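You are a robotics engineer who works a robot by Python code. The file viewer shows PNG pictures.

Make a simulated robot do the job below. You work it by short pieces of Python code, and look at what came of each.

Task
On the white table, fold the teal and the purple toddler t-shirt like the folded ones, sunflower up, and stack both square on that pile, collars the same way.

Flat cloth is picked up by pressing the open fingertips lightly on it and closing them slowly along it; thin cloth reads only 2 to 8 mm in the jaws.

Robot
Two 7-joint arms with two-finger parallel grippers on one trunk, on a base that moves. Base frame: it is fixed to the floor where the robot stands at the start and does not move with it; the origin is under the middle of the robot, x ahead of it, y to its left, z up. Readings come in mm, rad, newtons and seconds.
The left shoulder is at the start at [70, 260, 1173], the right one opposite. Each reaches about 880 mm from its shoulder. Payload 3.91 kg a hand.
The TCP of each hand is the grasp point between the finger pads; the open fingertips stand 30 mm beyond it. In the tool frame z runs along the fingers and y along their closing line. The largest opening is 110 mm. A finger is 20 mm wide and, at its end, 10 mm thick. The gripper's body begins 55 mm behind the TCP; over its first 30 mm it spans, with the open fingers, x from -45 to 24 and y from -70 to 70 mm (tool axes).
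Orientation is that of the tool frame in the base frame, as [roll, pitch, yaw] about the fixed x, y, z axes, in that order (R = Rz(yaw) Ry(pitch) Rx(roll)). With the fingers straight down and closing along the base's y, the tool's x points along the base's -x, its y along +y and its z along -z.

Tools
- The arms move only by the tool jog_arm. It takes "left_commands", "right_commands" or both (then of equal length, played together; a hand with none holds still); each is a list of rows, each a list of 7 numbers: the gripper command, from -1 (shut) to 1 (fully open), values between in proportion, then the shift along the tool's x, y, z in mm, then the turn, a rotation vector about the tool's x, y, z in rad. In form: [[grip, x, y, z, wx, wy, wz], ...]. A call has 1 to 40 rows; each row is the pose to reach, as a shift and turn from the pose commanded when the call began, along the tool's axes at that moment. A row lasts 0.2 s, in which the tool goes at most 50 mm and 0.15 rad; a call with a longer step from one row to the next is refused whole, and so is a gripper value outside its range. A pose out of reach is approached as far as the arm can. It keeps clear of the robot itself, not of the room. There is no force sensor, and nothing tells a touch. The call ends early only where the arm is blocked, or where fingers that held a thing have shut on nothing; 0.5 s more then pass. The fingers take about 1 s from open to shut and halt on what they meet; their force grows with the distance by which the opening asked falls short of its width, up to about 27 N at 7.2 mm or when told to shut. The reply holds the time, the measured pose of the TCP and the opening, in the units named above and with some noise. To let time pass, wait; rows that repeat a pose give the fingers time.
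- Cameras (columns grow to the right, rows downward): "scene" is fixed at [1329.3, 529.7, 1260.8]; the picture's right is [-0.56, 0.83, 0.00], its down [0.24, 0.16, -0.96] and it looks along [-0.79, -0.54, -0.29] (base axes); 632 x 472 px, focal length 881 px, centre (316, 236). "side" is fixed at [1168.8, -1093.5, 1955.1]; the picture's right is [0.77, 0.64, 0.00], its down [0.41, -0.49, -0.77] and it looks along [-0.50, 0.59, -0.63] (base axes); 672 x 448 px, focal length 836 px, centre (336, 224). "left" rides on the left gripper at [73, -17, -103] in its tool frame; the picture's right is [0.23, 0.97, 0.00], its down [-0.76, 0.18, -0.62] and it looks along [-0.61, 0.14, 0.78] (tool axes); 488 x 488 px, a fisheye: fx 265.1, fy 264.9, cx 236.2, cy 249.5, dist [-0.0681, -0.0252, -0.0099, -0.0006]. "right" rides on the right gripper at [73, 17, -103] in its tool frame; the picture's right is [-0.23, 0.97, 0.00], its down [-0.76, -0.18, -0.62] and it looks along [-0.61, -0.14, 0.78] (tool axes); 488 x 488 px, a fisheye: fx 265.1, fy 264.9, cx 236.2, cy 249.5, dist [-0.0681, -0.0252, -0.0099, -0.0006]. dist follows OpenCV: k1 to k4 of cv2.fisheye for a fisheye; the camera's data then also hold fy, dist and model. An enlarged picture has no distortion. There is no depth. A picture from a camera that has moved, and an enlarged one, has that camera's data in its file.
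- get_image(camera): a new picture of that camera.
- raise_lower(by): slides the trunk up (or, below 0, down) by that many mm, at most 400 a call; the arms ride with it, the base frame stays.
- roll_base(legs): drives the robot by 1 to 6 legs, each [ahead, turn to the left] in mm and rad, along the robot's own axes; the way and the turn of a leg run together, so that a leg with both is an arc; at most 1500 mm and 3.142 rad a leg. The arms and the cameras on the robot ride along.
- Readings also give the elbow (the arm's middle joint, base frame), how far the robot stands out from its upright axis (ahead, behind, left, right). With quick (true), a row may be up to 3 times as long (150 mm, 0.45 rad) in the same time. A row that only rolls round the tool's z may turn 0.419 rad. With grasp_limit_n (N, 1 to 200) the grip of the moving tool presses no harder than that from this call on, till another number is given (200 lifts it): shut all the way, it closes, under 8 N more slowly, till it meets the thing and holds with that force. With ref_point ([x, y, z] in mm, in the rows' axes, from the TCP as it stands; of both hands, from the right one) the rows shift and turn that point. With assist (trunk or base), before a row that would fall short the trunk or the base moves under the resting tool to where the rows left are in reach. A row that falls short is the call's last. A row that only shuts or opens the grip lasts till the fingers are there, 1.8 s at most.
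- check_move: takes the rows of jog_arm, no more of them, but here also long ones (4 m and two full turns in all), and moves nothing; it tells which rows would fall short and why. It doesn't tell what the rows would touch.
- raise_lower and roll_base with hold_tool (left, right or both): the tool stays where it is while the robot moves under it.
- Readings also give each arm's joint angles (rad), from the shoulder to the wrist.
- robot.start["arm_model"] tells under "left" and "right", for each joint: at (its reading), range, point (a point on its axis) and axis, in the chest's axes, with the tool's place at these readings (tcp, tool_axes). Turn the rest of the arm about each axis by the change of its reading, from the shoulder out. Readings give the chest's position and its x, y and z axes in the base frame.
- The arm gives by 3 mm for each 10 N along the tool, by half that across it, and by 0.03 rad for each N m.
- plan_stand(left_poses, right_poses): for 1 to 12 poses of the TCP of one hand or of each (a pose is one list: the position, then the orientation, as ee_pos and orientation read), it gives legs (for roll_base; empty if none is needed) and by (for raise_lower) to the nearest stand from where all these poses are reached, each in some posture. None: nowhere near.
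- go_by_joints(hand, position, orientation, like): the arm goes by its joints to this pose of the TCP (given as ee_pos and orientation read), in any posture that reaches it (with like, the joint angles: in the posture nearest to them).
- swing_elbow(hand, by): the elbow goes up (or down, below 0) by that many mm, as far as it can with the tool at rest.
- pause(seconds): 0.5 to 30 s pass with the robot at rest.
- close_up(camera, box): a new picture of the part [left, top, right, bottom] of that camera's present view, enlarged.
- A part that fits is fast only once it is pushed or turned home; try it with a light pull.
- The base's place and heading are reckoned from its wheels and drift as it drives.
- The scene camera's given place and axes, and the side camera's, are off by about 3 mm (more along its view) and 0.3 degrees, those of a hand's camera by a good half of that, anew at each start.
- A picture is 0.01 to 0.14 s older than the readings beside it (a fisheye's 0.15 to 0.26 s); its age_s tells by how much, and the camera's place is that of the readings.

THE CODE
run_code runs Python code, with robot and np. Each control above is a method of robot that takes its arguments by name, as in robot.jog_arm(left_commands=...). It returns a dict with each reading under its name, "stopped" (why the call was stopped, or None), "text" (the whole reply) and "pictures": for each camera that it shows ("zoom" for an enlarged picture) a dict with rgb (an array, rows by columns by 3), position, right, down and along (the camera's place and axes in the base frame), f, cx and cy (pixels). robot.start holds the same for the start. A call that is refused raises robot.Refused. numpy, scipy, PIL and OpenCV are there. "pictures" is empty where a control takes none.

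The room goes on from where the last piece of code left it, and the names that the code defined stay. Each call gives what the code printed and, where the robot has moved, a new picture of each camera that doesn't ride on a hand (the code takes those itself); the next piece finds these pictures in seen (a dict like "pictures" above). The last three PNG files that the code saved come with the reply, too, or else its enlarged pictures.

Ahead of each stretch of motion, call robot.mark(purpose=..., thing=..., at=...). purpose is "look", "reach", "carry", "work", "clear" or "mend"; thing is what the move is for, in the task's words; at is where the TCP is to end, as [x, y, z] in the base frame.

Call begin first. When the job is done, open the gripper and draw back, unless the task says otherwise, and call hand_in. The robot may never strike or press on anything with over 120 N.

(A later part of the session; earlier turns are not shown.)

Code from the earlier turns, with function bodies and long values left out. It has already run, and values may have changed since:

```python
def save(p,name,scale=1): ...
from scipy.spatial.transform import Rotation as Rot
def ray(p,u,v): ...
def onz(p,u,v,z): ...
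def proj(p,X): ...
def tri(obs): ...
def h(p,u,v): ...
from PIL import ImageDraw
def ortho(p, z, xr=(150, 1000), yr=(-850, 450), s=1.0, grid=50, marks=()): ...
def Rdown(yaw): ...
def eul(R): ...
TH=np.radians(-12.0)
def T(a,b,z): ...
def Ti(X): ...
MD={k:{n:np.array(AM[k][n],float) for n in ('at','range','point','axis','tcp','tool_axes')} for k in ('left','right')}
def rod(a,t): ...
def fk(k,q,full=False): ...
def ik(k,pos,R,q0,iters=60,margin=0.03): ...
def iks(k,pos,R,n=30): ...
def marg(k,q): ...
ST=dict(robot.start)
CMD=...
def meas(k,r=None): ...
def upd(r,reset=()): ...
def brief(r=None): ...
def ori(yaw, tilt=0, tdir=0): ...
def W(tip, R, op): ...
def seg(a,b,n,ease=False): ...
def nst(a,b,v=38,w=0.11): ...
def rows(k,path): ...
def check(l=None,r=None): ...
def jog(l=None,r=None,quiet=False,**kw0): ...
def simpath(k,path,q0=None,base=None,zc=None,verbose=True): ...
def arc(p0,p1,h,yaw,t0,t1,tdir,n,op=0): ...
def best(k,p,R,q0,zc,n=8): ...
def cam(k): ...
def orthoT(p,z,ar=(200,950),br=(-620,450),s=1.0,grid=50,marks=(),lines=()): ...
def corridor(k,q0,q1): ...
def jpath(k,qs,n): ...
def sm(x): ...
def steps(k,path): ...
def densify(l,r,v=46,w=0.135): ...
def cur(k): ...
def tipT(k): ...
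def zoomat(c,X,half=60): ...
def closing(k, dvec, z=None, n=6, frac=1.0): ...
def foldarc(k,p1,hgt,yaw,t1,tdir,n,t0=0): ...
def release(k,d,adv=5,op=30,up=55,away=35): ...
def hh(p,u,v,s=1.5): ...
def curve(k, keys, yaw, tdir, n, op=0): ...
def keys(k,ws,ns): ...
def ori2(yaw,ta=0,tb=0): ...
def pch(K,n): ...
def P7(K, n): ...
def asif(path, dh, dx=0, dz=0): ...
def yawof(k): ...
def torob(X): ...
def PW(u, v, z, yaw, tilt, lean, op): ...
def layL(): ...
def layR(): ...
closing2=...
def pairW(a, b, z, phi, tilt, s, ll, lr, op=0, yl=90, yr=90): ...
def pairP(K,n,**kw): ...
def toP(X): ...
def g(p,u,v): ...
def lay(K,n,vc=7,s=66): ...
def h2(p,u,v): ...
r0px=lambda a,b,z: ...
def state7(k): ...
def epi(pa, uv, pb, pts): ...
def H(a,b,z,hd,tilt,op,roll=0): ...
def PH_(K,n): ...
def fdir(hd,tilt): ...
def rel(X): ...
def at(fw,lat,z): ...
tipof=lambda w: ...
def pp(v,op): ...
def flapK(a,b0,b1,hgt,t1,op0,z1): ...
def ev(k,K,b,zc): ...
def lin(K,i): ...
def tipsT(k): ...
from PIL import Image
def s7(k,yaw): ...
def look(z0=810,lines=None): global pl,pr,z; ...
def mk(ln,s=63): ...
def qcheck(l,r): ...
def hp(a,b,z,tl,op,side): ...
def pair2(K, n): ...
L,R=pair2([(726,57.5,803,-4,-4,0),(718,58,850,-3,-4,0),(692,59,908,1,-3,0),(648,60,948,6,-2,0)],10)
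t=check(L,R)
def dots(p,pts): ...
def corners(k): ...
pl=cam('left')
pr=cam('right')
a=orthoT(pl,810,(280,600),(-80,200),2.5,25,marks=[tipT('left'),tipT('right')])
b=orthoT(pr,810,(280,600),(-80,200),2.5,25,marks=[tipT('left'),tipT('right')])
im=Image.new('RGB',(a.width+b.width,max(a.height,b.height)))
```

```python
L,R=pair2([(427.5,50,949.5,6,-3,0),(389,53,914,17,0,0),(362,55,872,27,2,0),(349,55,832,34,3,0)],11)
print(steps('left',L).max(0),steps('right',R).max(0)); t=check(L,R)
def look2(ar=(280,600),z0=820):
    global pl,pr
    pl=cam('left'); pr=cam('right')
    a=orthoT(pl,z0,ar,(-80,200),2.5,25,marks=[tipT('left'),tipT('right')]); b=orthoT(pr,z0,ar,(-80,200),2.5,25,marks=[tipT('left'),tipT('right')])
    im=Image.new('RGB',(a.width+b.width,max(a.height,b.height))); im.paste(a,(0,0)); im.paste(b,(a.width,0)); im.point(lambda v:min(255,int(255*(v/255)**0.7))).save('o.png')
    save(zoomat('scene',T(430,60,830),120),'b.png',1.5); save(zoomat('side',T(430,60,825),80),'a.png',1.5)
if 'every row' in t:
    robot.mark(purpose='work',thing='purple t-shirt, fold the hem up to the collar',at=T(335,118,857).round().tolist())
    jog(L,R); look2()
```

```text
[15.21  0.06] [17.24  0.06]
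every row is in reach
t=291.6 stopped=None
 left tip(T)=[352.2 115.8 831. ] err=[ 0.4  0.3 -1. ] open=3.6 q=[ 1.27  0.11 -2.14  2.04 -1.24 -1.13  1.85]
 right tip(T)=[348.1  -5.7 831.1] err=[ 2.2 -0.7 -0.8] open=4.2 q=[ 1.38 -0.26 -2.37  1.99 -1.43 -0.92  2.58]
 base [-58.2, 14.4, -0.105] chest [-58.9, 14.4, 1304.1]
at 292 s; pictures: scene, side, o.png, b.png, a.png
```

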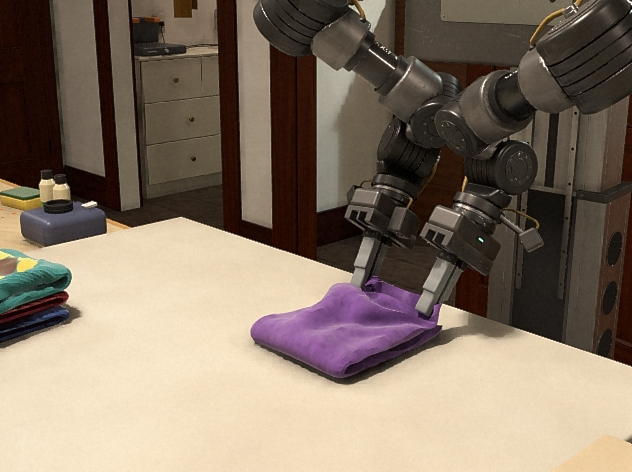

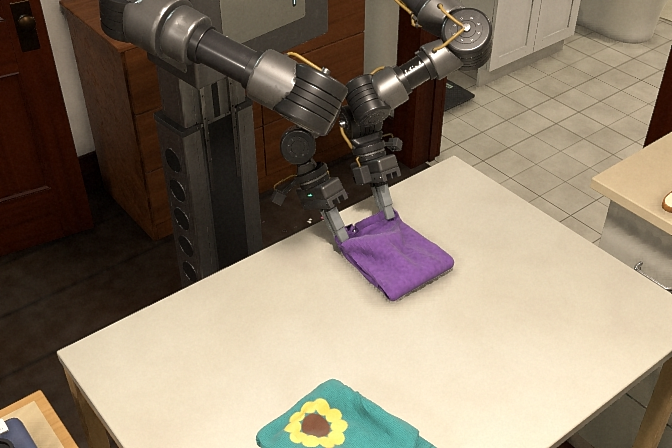

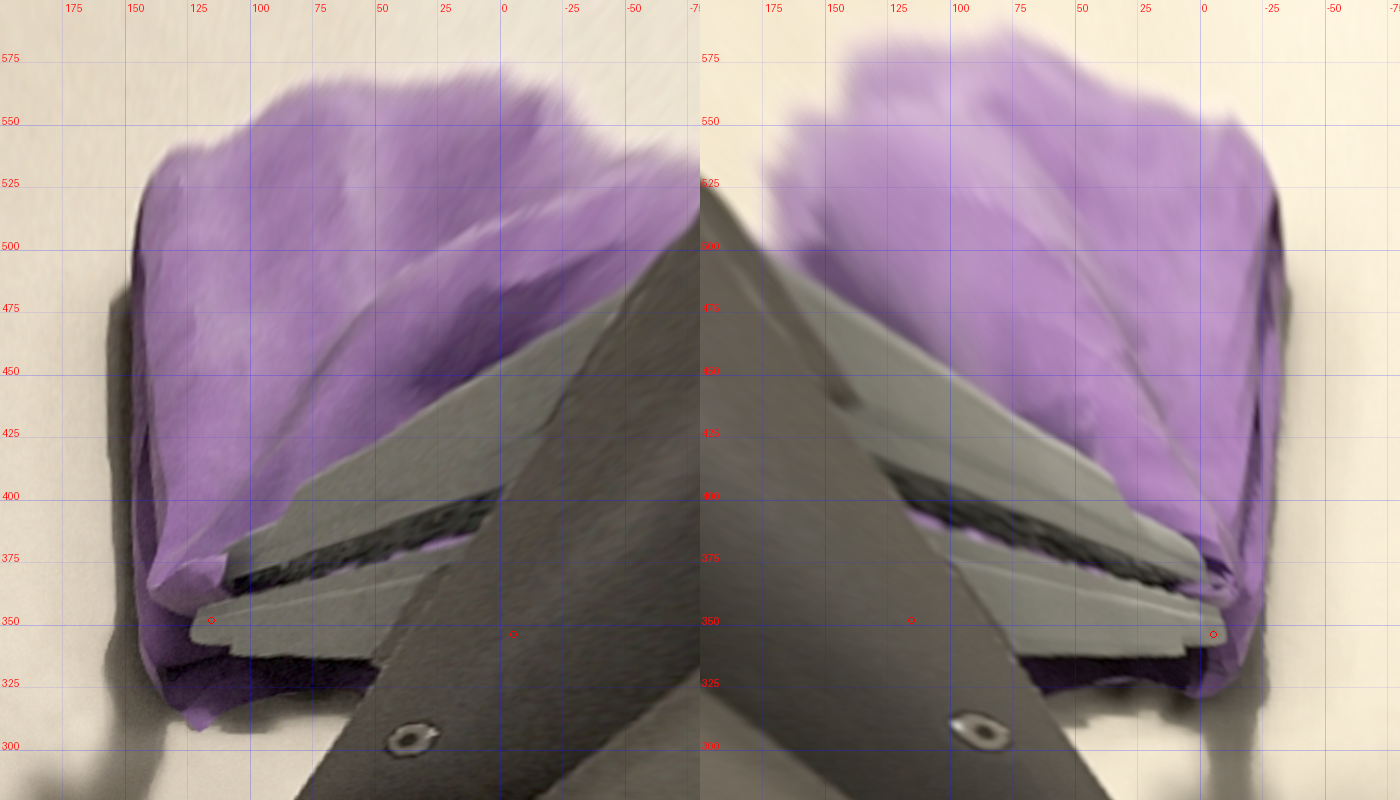

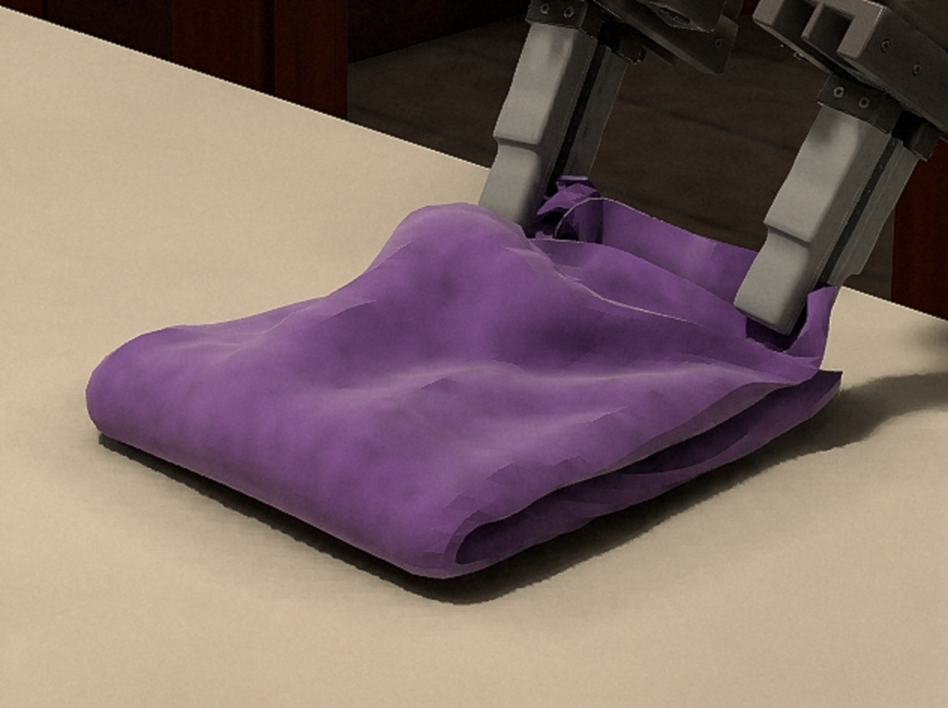

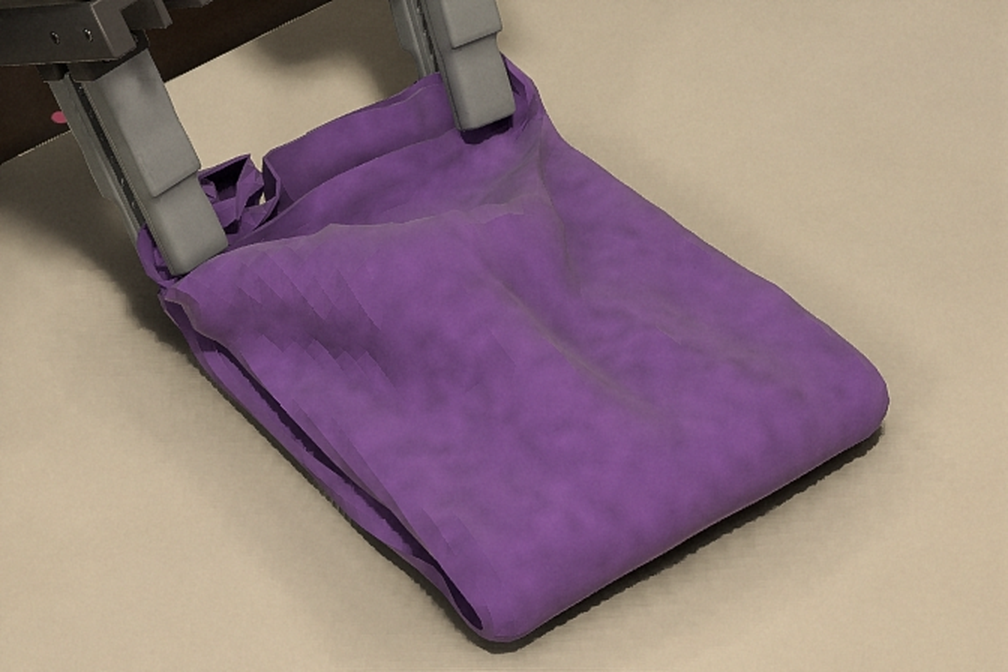

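```python
K=[(349,55,832,34,3,12),(339,55,829,26,3,22),(322,55,825,16,2,22),(305,55,826,8,1,22),(312,55,868,4,0,22)]
L,R=pair2(K,12); L=[hp(352,115.5,832,34,12,0)]+L; R=[hp(346,-5.5,832,34,12,1)]+R
print(steps('left',L).max(0),steps('right',R).max(0)); t=check(L,R)
a=zoomat('side',T(430,60,825),80); b=zoomat('scene',T(430,60,830),120)
print(Ti(tri([(a,330/1.5,228/1.5),(b,450/1.5,207/1.5)])[0]),tri([(a,330/1.5,228/1.5),(b,450/1.5,207/1.5)])[1])
```

```text
[20.6   0.06] [20.77  0.06]
every row is in reach
[394.24  15.69 865.18] [4.4, 4.4]
at 292 s; pictures: scene, side, 509_zoom.png, 510_zoom.png
```

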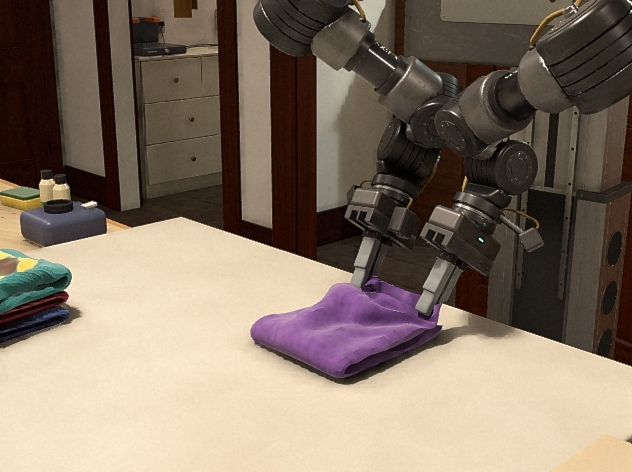

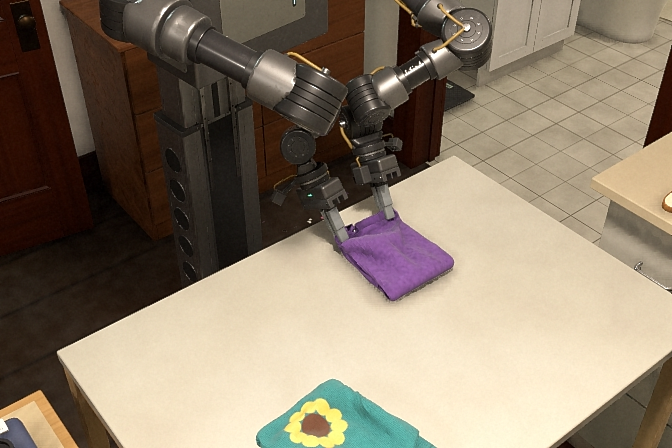

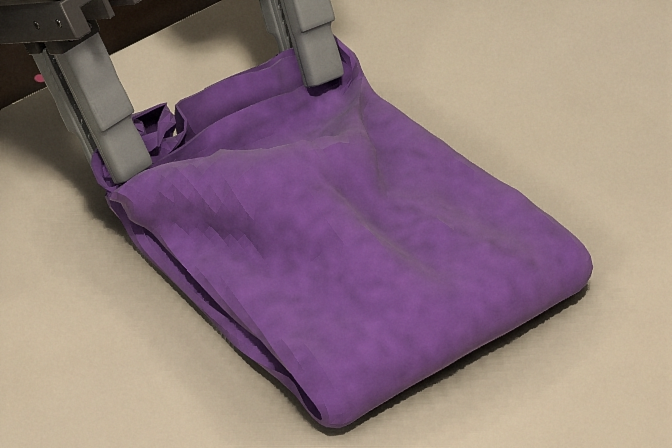

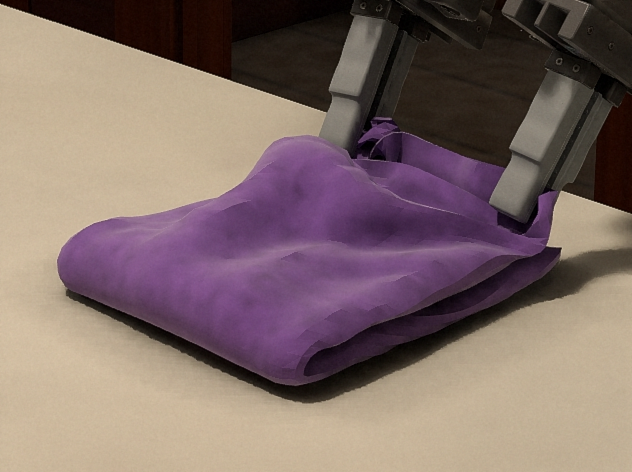

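```python
K=[(349,55,832,34,3,12),(339,55,829,26,3,22),(322,55,825,16,2,22),(306,55,827,8,1,22),(318,55,875,4,0,22)]
L,R=pair2(K,12); L=[hp(352,115.5,832,34,12,0)]+L; R=[hp(346,-5.5,832,34,12,1)]+R
robot.mark(purpose='clear',thing='purple t-shirt, hem',at=T(316,118,905).round().tolist())
jog(L,R); look2()
```

```text
t=295.1 stopped=None
 left tip(T)=[318.9 115.7 874.5] err=[ 1.  -0.1 -0.5] open=21.6 q=[ 1.44  0.22 -1.94  2.03 -1.18 -0.37  1.66]
 right tip(T)=[320.2  -6.3 874.4] err=[ 2.1 -1.3 -0.6] open=20.8 q=[ 1.54  0.07 -2.09  2.04 -1.06 -0.35  2.  ]
 base [-58.2, 14.4, -0.105] chest [-58.9, 14.0, 1304.7]
at 295 s; pictures: scene, side, o.png, b.png, a.png
```

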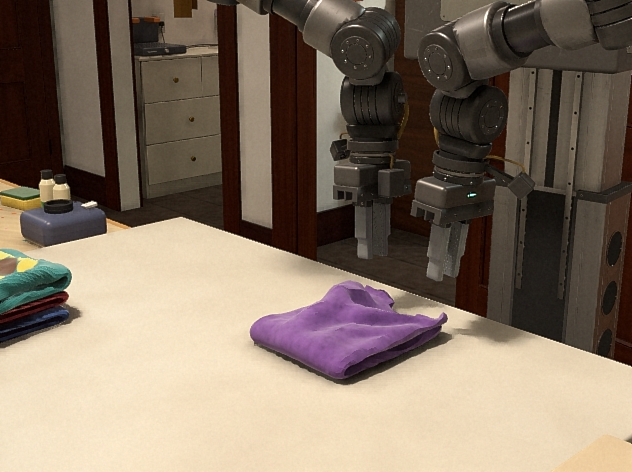

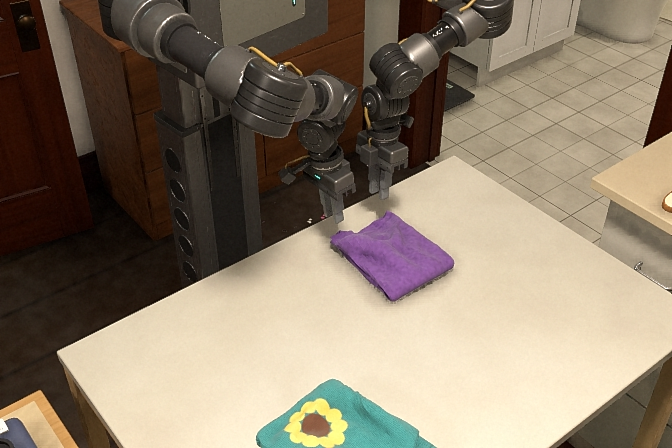

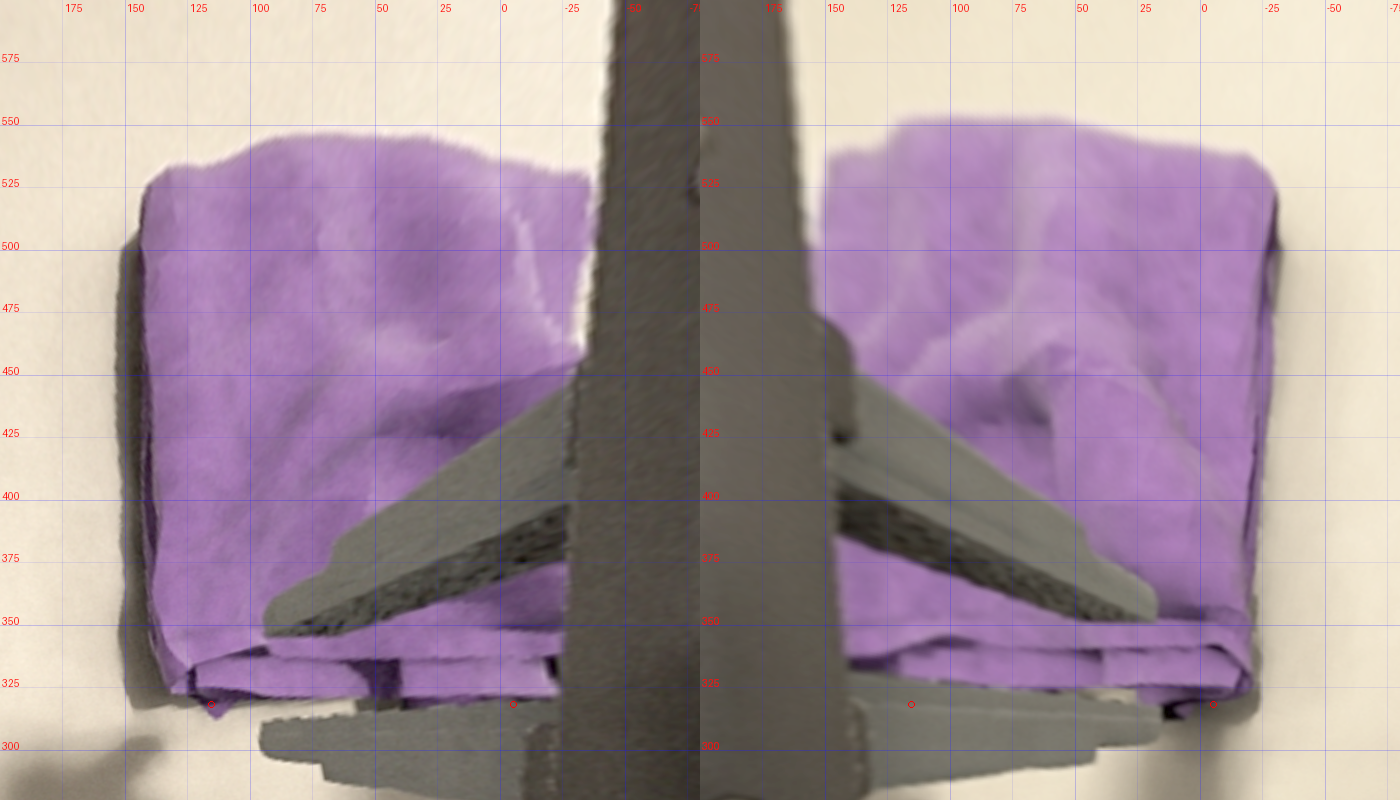

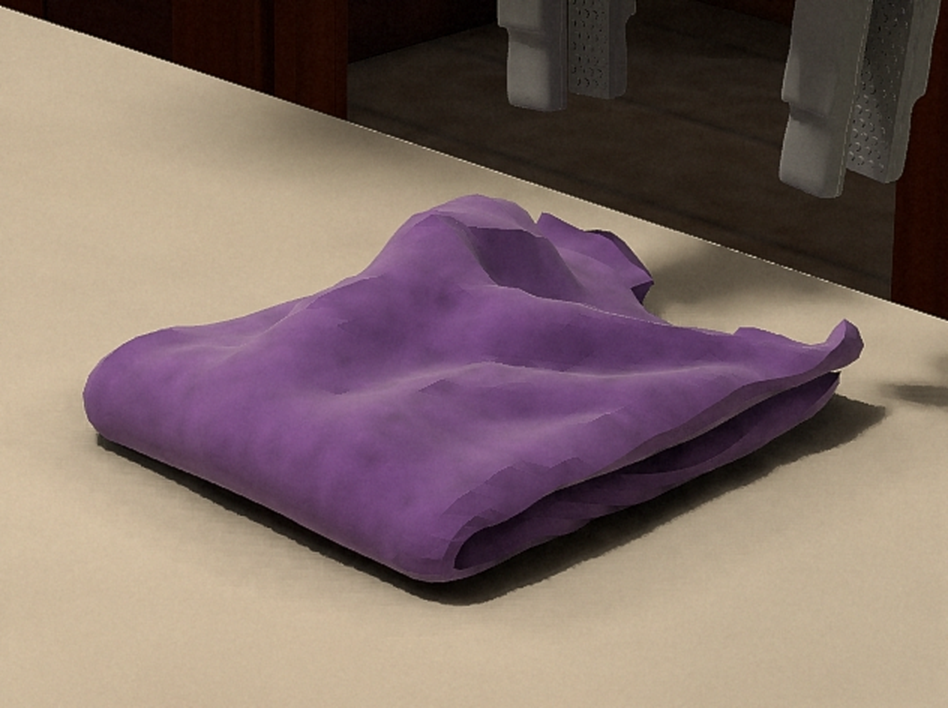

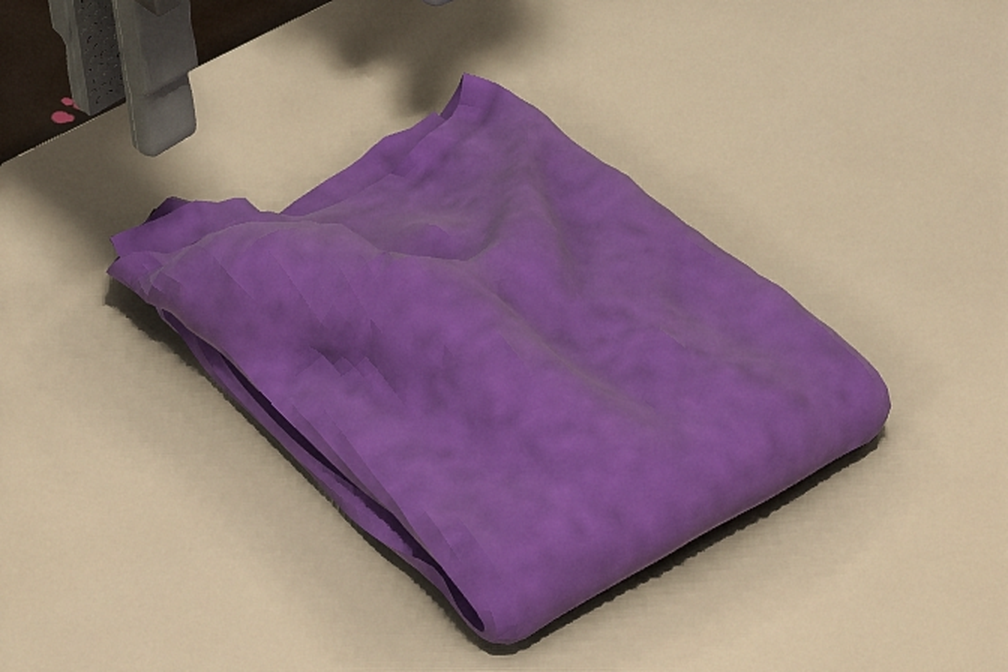

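```python
sl=s7('left',270); sr=s7('right',90); print(np.round(sl,1),np.round(sr,1))
R1=P7([sr,(372,6,893,90,1,3,16),(438,22,882,90,-2,1,12),(458,26,850,90,-4,0,12),(459,26,816,90,-4,0,12)],12)
L1=P7([sl,(375,135,892,270,2,-7,30),(450,150,892,270,0,-8,44),(510,150,885,270,-3,-8,54),(532,145,875,270,-5,-8,54)],12)
n=10; R2=[]
for i in range(1,n+1):
    o=12+98*i/n; R2.append(W((459-(o-12)/2,26-4*i/n,816+(o-12)/2*np.sin(np.radians(4))),ori2(90,-4,0),o))
R2+=[R2[-1]]
R3=P7([(410,22,819.4,90,-4,0,110),(410,20,850,90,-4,1,110),(440,10,885,90,-5,3,90)],5)
print(steps('left',L1).max(0),steps('right',R1+R2+R3).max(0)); t=check(L1+[L1[-1]]*len(R2+R3),R1+R2+R3)
if 'every row' in t:
    robot.mark(purpose='work',thing='purple t-shirt, smooth the hump',at=T(412,22,849).round().tolist())
    jog(L1,R1+R2+R3); look2()
```

```text
[318.  115.5 875.  269.8   4.   -5.   22. ] [318.   -5.5 875.   90.2   4.    5.   22. ]
[27.41  0.02] [26.8   0.02]
every row is in reach
t=301.3 stopped=None
 left tip(T)=[533.3 145.4 874.1] err=[ 1.5  0.  -0.9] open=52.6 q=[ 1.47  0.02 -2.02  0.87 -1.11  0.36  0.83]
 right tip(T)=[442.3   9.6 884.4] err=[ 2.3 -0.9 -0.6] open=90.0 q=[ 1.57  0.07 -2.06  1.47 -1.03  0.13  1.52]
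 base [-58.2, 14.4, -0.105] chest [-58.8, 14.4, 1304.5]
at 301 s; pictures: scene, side, o.png, b.png, a.png
```

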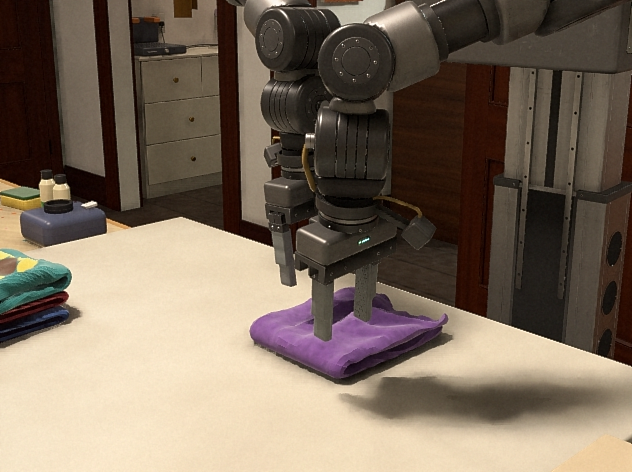

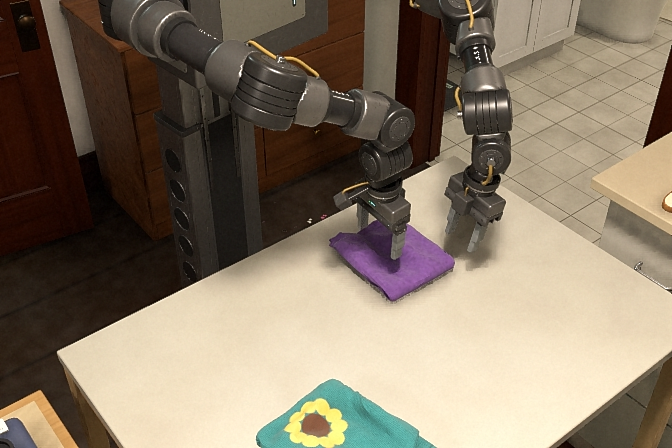

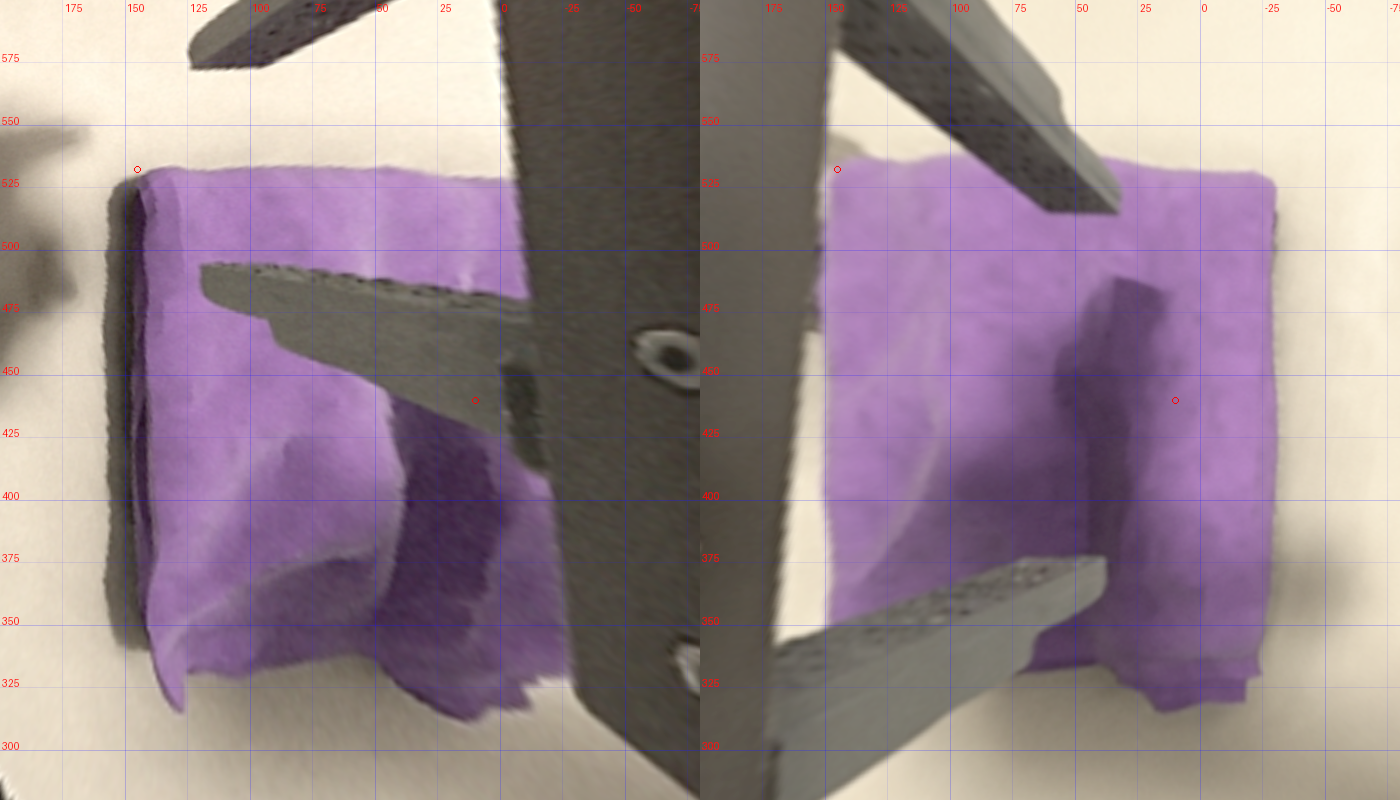

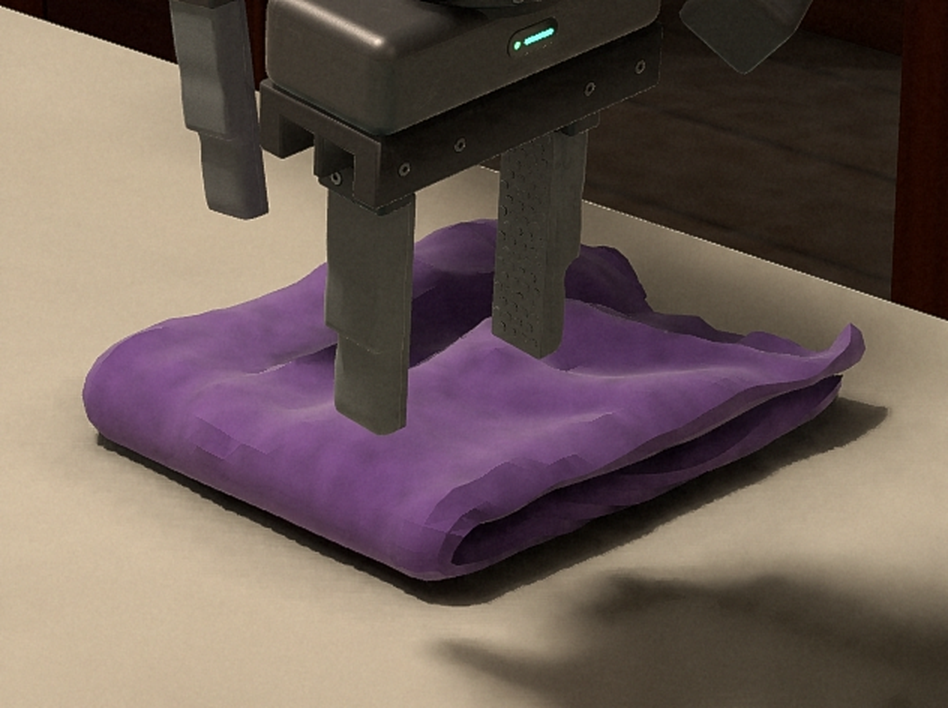

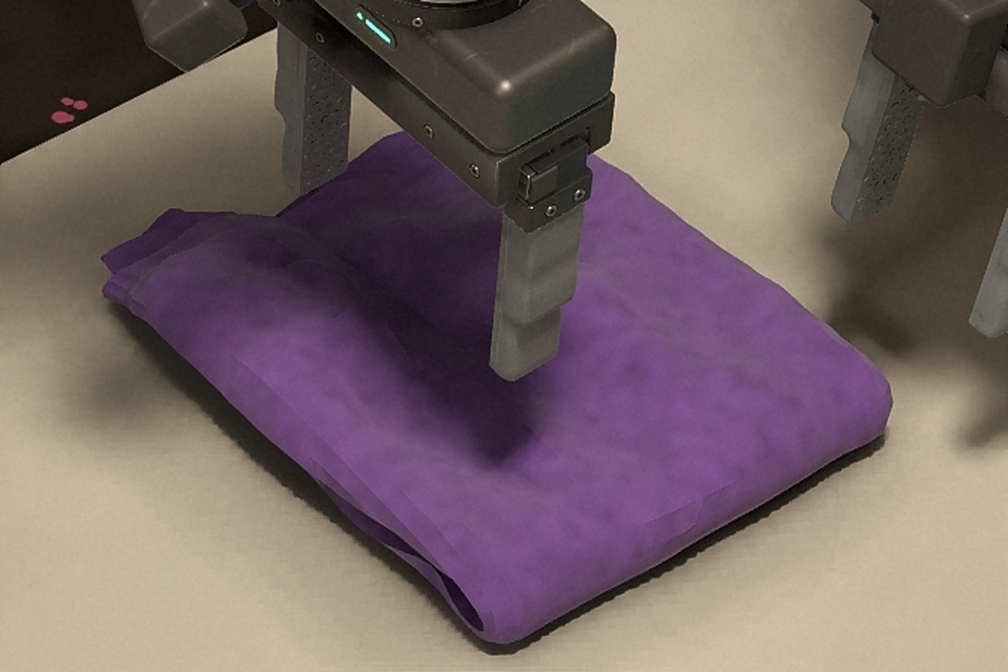

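```python
def gam(a,g=0.65): return (255*(a/255.)**g).astype(np.uint8)
c=robot.close_up(camera='right',box=[130,60,420,300])['pictures']['zoom']; d=robot.close_up(camera='left',box=[20,110,290,300])['pictures']['zoom']
Image.fromarray(gam(c['rgb'])).resize((976,976)).save('c.png'); Image.fromarray(gam(d['rgb'])).resize((976,976)).save('d.png')
a=zoomat('side',T(400,0,825),45); Image.fromarray(gam(a['rgb'])).resize((1008,672)).save('a.png')
b=zoomat('scene',T(430,60,830),120)
for bb in (-10,0,10,20):
    o,dv=ray(b,480/1.5,221/1.5); o_=Ti(o); dd=Ti(dv); X=o_+dd*(bb-o_[1])/dd[1]; print(X.round(1))
```

```text
[356.7 -10.  840.3]
[367.1   0.  845.5]
[377.4  10.  850.7]
[387.8  20.  855.9]
at 301 s; pictures: c.png, d.png, a.png
```

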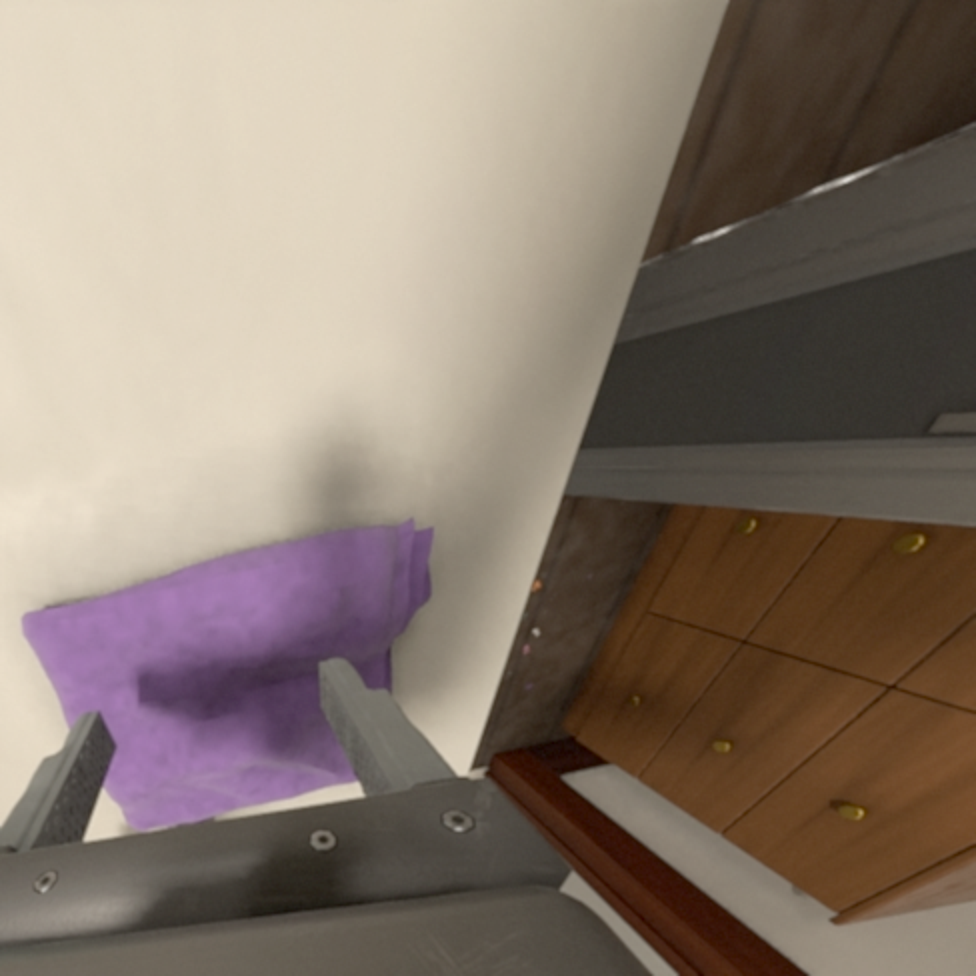

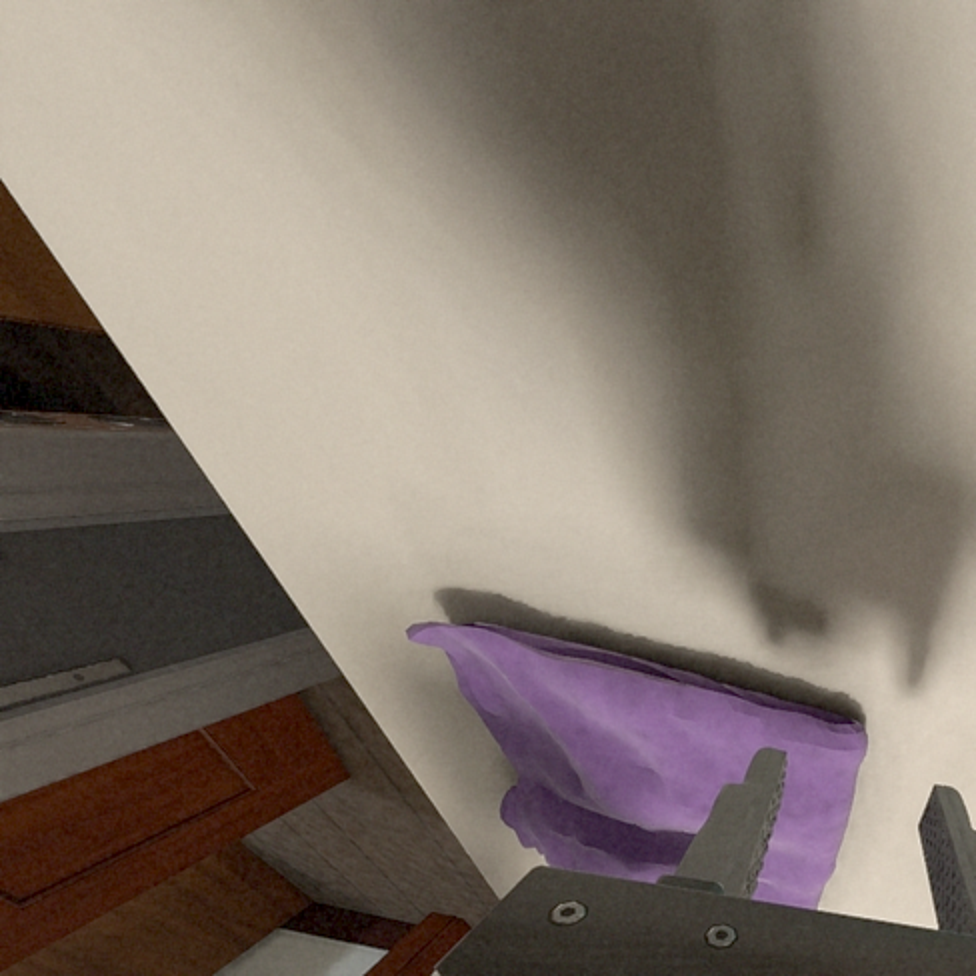

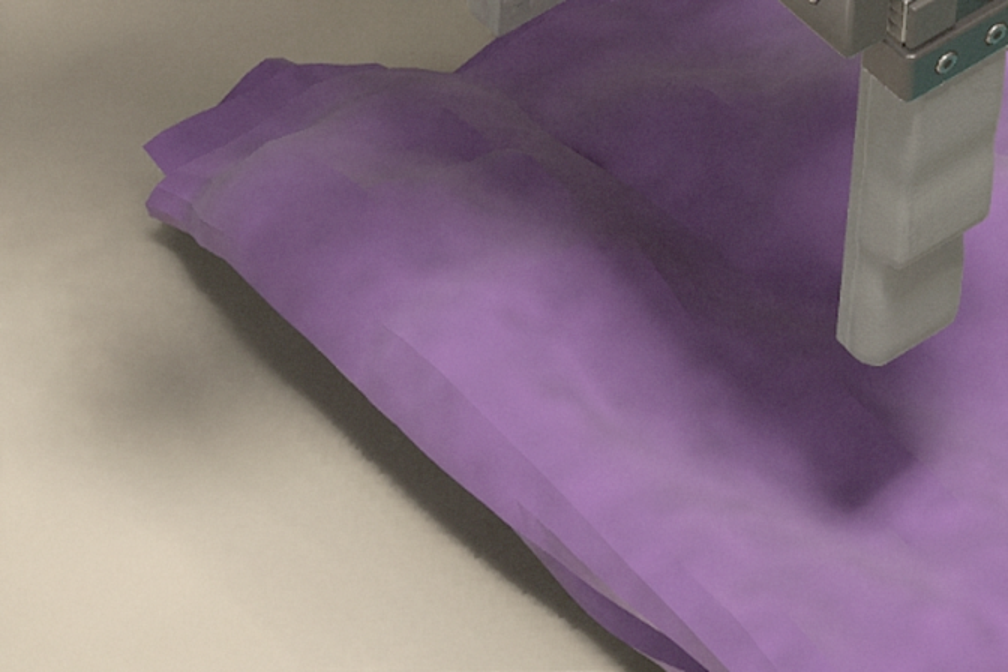

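```python
KK=[(222,1105,55),(244,1092,72),(236,1058,72),(195,1040,68),(135,1002,60),(78,952,52),(24,890,46),(9,886,48),(-25,900,48)]
def simlay(ta,tb,hd,yl,zc=1304,ll=-9,lr=3,K=KK):
    bb=list(T(ta,tb,0)[:2])+[TH+np.radians(hd)]; out=[]
    for k,v,y,l in (('left',72,yl,ll),('right',-60,90,lr)):
        p=[PW(u,v,z,y,t,l,0) for u,z,t in K]
        p0=[PW(60,v,1105,y,20,l,0)]
        q0=[1.5,0.2,-2.1,1.8,-1.1,-0.2,(1.5 if (y==270 or k=='right') else -1.5)]
        o=simpath(k,p0*4+seg(p0[0],p[0],4)+p,q0,bb,zc,False)[8:]
        out.append([(round(x[1]) if x[1]>2 else round(float(x[3]),2)) for x in o])
        out.append([round(float(x[0][6]),1) for x in o][::4])
    return out
print(MD['left']['range'].round(2).tolist(),MD['right']['range'].round(2).tolist())
for ta,tb,hd in ((137,29,-31.5),(140,-40,-31.5),(150,-40,-25),(150,-80,-25),(170,-60,-28)):
    for yl in (90,270): print(ta,tb,hd,yl,simlay(ta,tb,hd,yl))
```

```text
[[-1.15, 2.97], [-0.4, 2.57], [-2.57, 2.57], [0.03, 2.51], [-1.47, 1.47], [-2.01, 2.01], [-3.0, 3.0]] [[-1.15, 2.97], [-0.4, 2.57], [-2.57, 2.57], [0.03, 2.51], [-1.47, 1.47], [-2.01, 2.01], [-3.0, 3.0]]
137 29 -31.5 90 [[0.28, 0.17, 0.2, 0.11, 0.03, 0.03, 0.08, 0.03, 13], [-1.2, -1.0, -0.8], [0.27, 0.31, 0.31, 0.52, 0.67, 0.72, 0.68, 0.69, 0.69], [0.2, 0.1, 0.0]]
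137 29 -31.5 270 [[0.27, 0.18, 0.21, 0.11, 0.03, 0.03, 0.08, 0.03, 13], [1.9, 2.2, 2.4], [0.27, 0.31, 0.31, 0.52, 0.67, 0.72, 0.68, 0.69, 0.69], [0.2, 0.1, 0.0]]
140 -40 -31.5 90 [[0.25, 0.13, 0.11, 0.03, 0.04, 0.06, 0.09, 0.03, 9], [-1.1, -0.6, -0.4], [0.3, 0.33, 0.34, 0.48, 0.61, 0.66, 0.62, 0.62, 0.62], [0.3, 0.2, 0.1]]
140 -40 -31.5 270 [[0.24, 0.12, 0.1, 0.03, 0.04, 0.05, 0.08, 0.03, 9], [2.1, 2.5, 2.7], [0.3, 0.33, 0.34, 0.48, 0.61, 0.66, 0.62, 0.62, 0.62], [0.3, 0.2, 0.1]]
150 -40 -25 90 [[0.28, 0.18, 0.17, 0.06, 0.04, 0.04, 0.04, 5, 19], [-1.2, -0.8, -0.6], [0.56, 0.59, 0.59, 0.67, 0.66, 0.63, 0.59, 0.59, 0.59], [0.3, 0.2, 0.1]]
150 -40 -25 270 [[0.27, 0.18, 0.17, 0.05, 0.04, 0.04, 0.05, 5, 19], [2.0, 2.3, 2.5], [0.56, 0.59, 0.59, 0.67, 0.66, 0.63, 0.59, 0.59, 0.59], [0.3, 0.2, 0.1]]
150 -80 -25 90 [[0.27, 0.14, 0.12, 0.03, 0.04, 0.05, 0.07, 2, 16], [-1.1, -0.6, -0.5], [0.51, 0.54, 0.54, 0.64, 0.63, 0.61, 0.57, 0.57, 0.57], [0.4, 0.2, 0.1]]
150 -80 -25 270 [[0.26, 0.14, 0.12, 0.03, 0.04, 0.05, 0.07, 2, 16], [2.0, 2.5, 2.7], [0.51, 0.54, 0.54, 0.64, 0.63, 0.61, 0.57, 0.57, 0.57], [0.4, 0.2, 0.1]]
170 -60 -28 90 [[0.22, 0.08, 0.05, 0.03, 0.04, 0.06, 0.03, 9, 22], [-1.0, -0.5, -0.4], [0.51, 0.53, 0.54, 0.64, 0.64, 0.62, 0.58, 0.57, 0.58], [0.4, 0.2, 0.1]]
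170 -60 -28 270 [[0.22, 0.07, 0.05, 0.03, 0.04, 0.05, 0.04, 9, 22], [2.2, 2.6, 2.7], [0.51, 0.53, 0.54, 0.64, 0.64, 0.62, 0.58, 0.57, 0.58], [0.4, 0.2, 0.1]]
at 301 s; pictures: none, as the robot has not moved
```

```python
def asif2(path,nb):
    cb=ST['robot x, y, heading']; o=np.array([cb[0],cb[1],0]); n=np.array([nb[0],nb[1],0]); Rz=Rot.from_euler('z',cb[2]-nb[2]).as_matrix()
    return [(o+Rz@(p-n),Rz@R_,op) for p,R_,op in path]
def stand(ta,tb,hd): return list(T(ta,tb,0)[:2])+[TH+np.radians(hd)]
def layp(K,vc=6,s=66,yl=270,ll=-5,lr=5):
    return [PW(u,vc+s,z,yl,t,ll,0) for u,z,t in K],[PW(u,vc-s,z,90,t,lr,0) for u,z,t in K]
def full(nb,ll,lr,yl=270,pre=(-40,1120,35)):
    pk=[pairW(*v,yl=yl) for v in [(533,58,860,0,-6,66,ll,lr),(533,58,803,0,-6,66,ll,lr),(510,58,803,0,-6,66,ll,lr),(500,58,880,0,0,66,ll,lr),(470,58,960,0,10,66,ll,lr),(460,50,1040,5,20,66,ll,lr)]]
    K=[pre,(60,1120,40),(150,1115,48)]+KK[:-1]
    l,r=layp(K,yl=yl,ll=-ll,lr=lr); l=asif2(l,nb); r=asif2(r,nb)
    mid=[seg(pk[-1][i],x[0],3)[:2] for i,x in enumerate((l,r))]
    return [x[0] for x in pk]+mid[0]+l,[x[1] for x in pk]+mid[1]+r
for st in ((137,29,-31.5),(135,-8,-33),(135,-45,-33),(135,-45,-38),(120,-45,-35)):
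    for ll,lr in ((5,5),(9,3)):
        print(st,ll,lr,qcheck(*full(stand(*st),ll,lr)))
```

```text
(137, 29, -31.5) 5 5 right hand would fall short: row 13, 14 (row 13: the arm is stretched; short by 5.0 mm and 0.035 rad; another posture of the arm reaches the last pose
(137, 29, -31.5) 9 3 OK
(135, -8, -33) 5 5 right hand would fall short: row 13, 14 (row 13: the arm is stretched; short by 3.0 mm and 0.017 rad; another posture of the arm reaches the last pose
(135, -8, -33) 9 3 OK
(135, -45, -33) 5 5 OK
(135, -45, -33) 9 3 OK
(135, -45, -38) 5 5 right hand would fall short: row 12, 13, 14 (row 12: joint 2 at its end (1 is at the shoulder); short by 18.0 mm and 0.035 rad; another posture of the
(135, -45, -38) 9 3 right hand would fall short: row 12, 13, 14 (row 12: joint 2, 3 at its end (1 is at the shoulder); short by 14.0 mm and 0.017 rad; another posture of 
(120, -45, -35) 5 5 right hand would fall short: row 12, 13, 14 (row 12: joint 2 at its end (1 is at the shoulder); short by 19.0 mm and 0.035 rad; another posture of the
(120, -45, -35) 9 3 right hand would fall short: row 12, 13, 14 (row 12: joint 2, 3 at its end (1 is at the shoulder); short by 14.0 mm and 0.017 rad; another posture of
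at 301 s; pictures: scene, side
```

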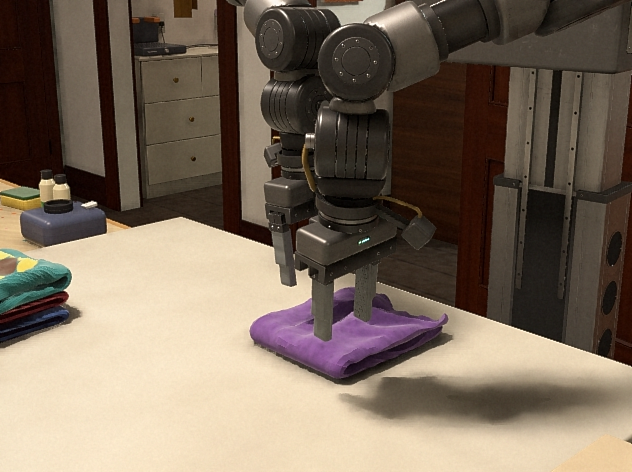

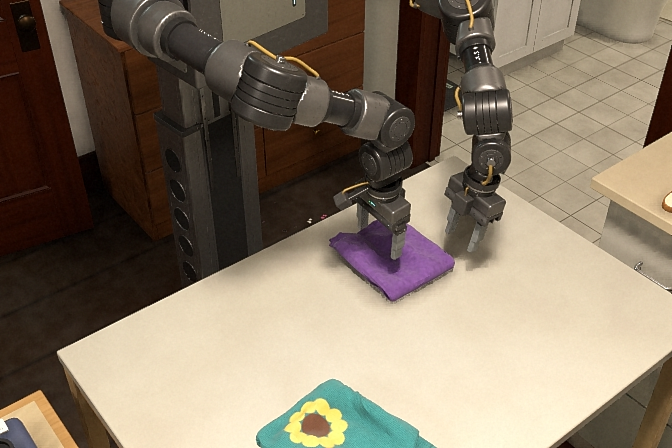

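```python
LL,LR=6,4
def hq(a,b,z,tl,op,side,phi=0): return pairW(a,b,z,phi,tl,0,LL,LR,op,yl=270)[side]
sl=s7('left',270); sr=s7('right',90)
L=P7([sl,(532,136,868,270,-6,-7,54),(532,127,852,270,-6,-6,54),(532,124,832,270,-6,-6,54)],6)+keys('left',[hq(532,124,832,-6,54,0),hq(532,124,803,-6,54,0)],[1,5])[1:]
R=P7([sr,(490,-1,882,90,-6,4,70),(524,-8,860,90,-6,4,55),(530,-8,832,90,-6,4,54)],6)+keys('right',[hq(530,-8,832,-6,54,1),hq(530,-8,803,-6,54,1)],[1,5])[1:]
print(steps('left',L).max(0),steps('right',R).max(0)); t=check(L,R)
if 'every row' in t:
    robot.mark(purpose='reach',thing='folded purple t-shirt, fold corners',at=T(515,126,833).round().tolist())
    jog(L,R)
    save(zoomat('side',T(500,40,815),60),'a0.png',1.2)
    jog(closing2('left',(-1,0),804),closing2('right',(-1,0),804))
    save(zoomat('scene',T(480,70,815),110),'b.png',1.5); save(zoomat('side',T(480,40,815),70),'a.png',1.5)
```

```text
[10.57  0.01] [28.3   0.02]
every row is in reach
t=304.1 stopped=None
 left tip(T)=[532.5 123.7 804.6] err=[ 0.4 -0.4  1.6] open=52.5 q=[ 1.31 -0.2  -2.26  0.46 -1.02  0.56  0.77]
 right tip(T)=[531.8  -8.2 805. ] err=[ 1.9 -0.5  2. ] open=54.8 q=[ 1.38 -0.08 -2.22  0.78 -0.95  0.42  1.12]
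 base [-58.2, 14.4, -0.105] chest [-60.4, 14.4, 1304.2]
t=306.0 stopped=None
 left tip(T)=[512.5 124.1 806.5] err=[ 2.5 -0.4  2.5] open=7.0 q=[ 1.34 -0.08 -2.07  0.72 -1.07  0.34  0.81]
 right tip(T)=[512.3  -6.4 807.3] err=[4.4 0.5 3.3] open=7.0 q=[ 1.4  -0.02 -2.15  0.95 -0.96  0.3   1.19]
 base [-58.1, 14.4, -0.105] chest [-59.8, 14.8, 1304.1]
at 306 s; pictures: scene, side, a0.png, b.png, a.png
```

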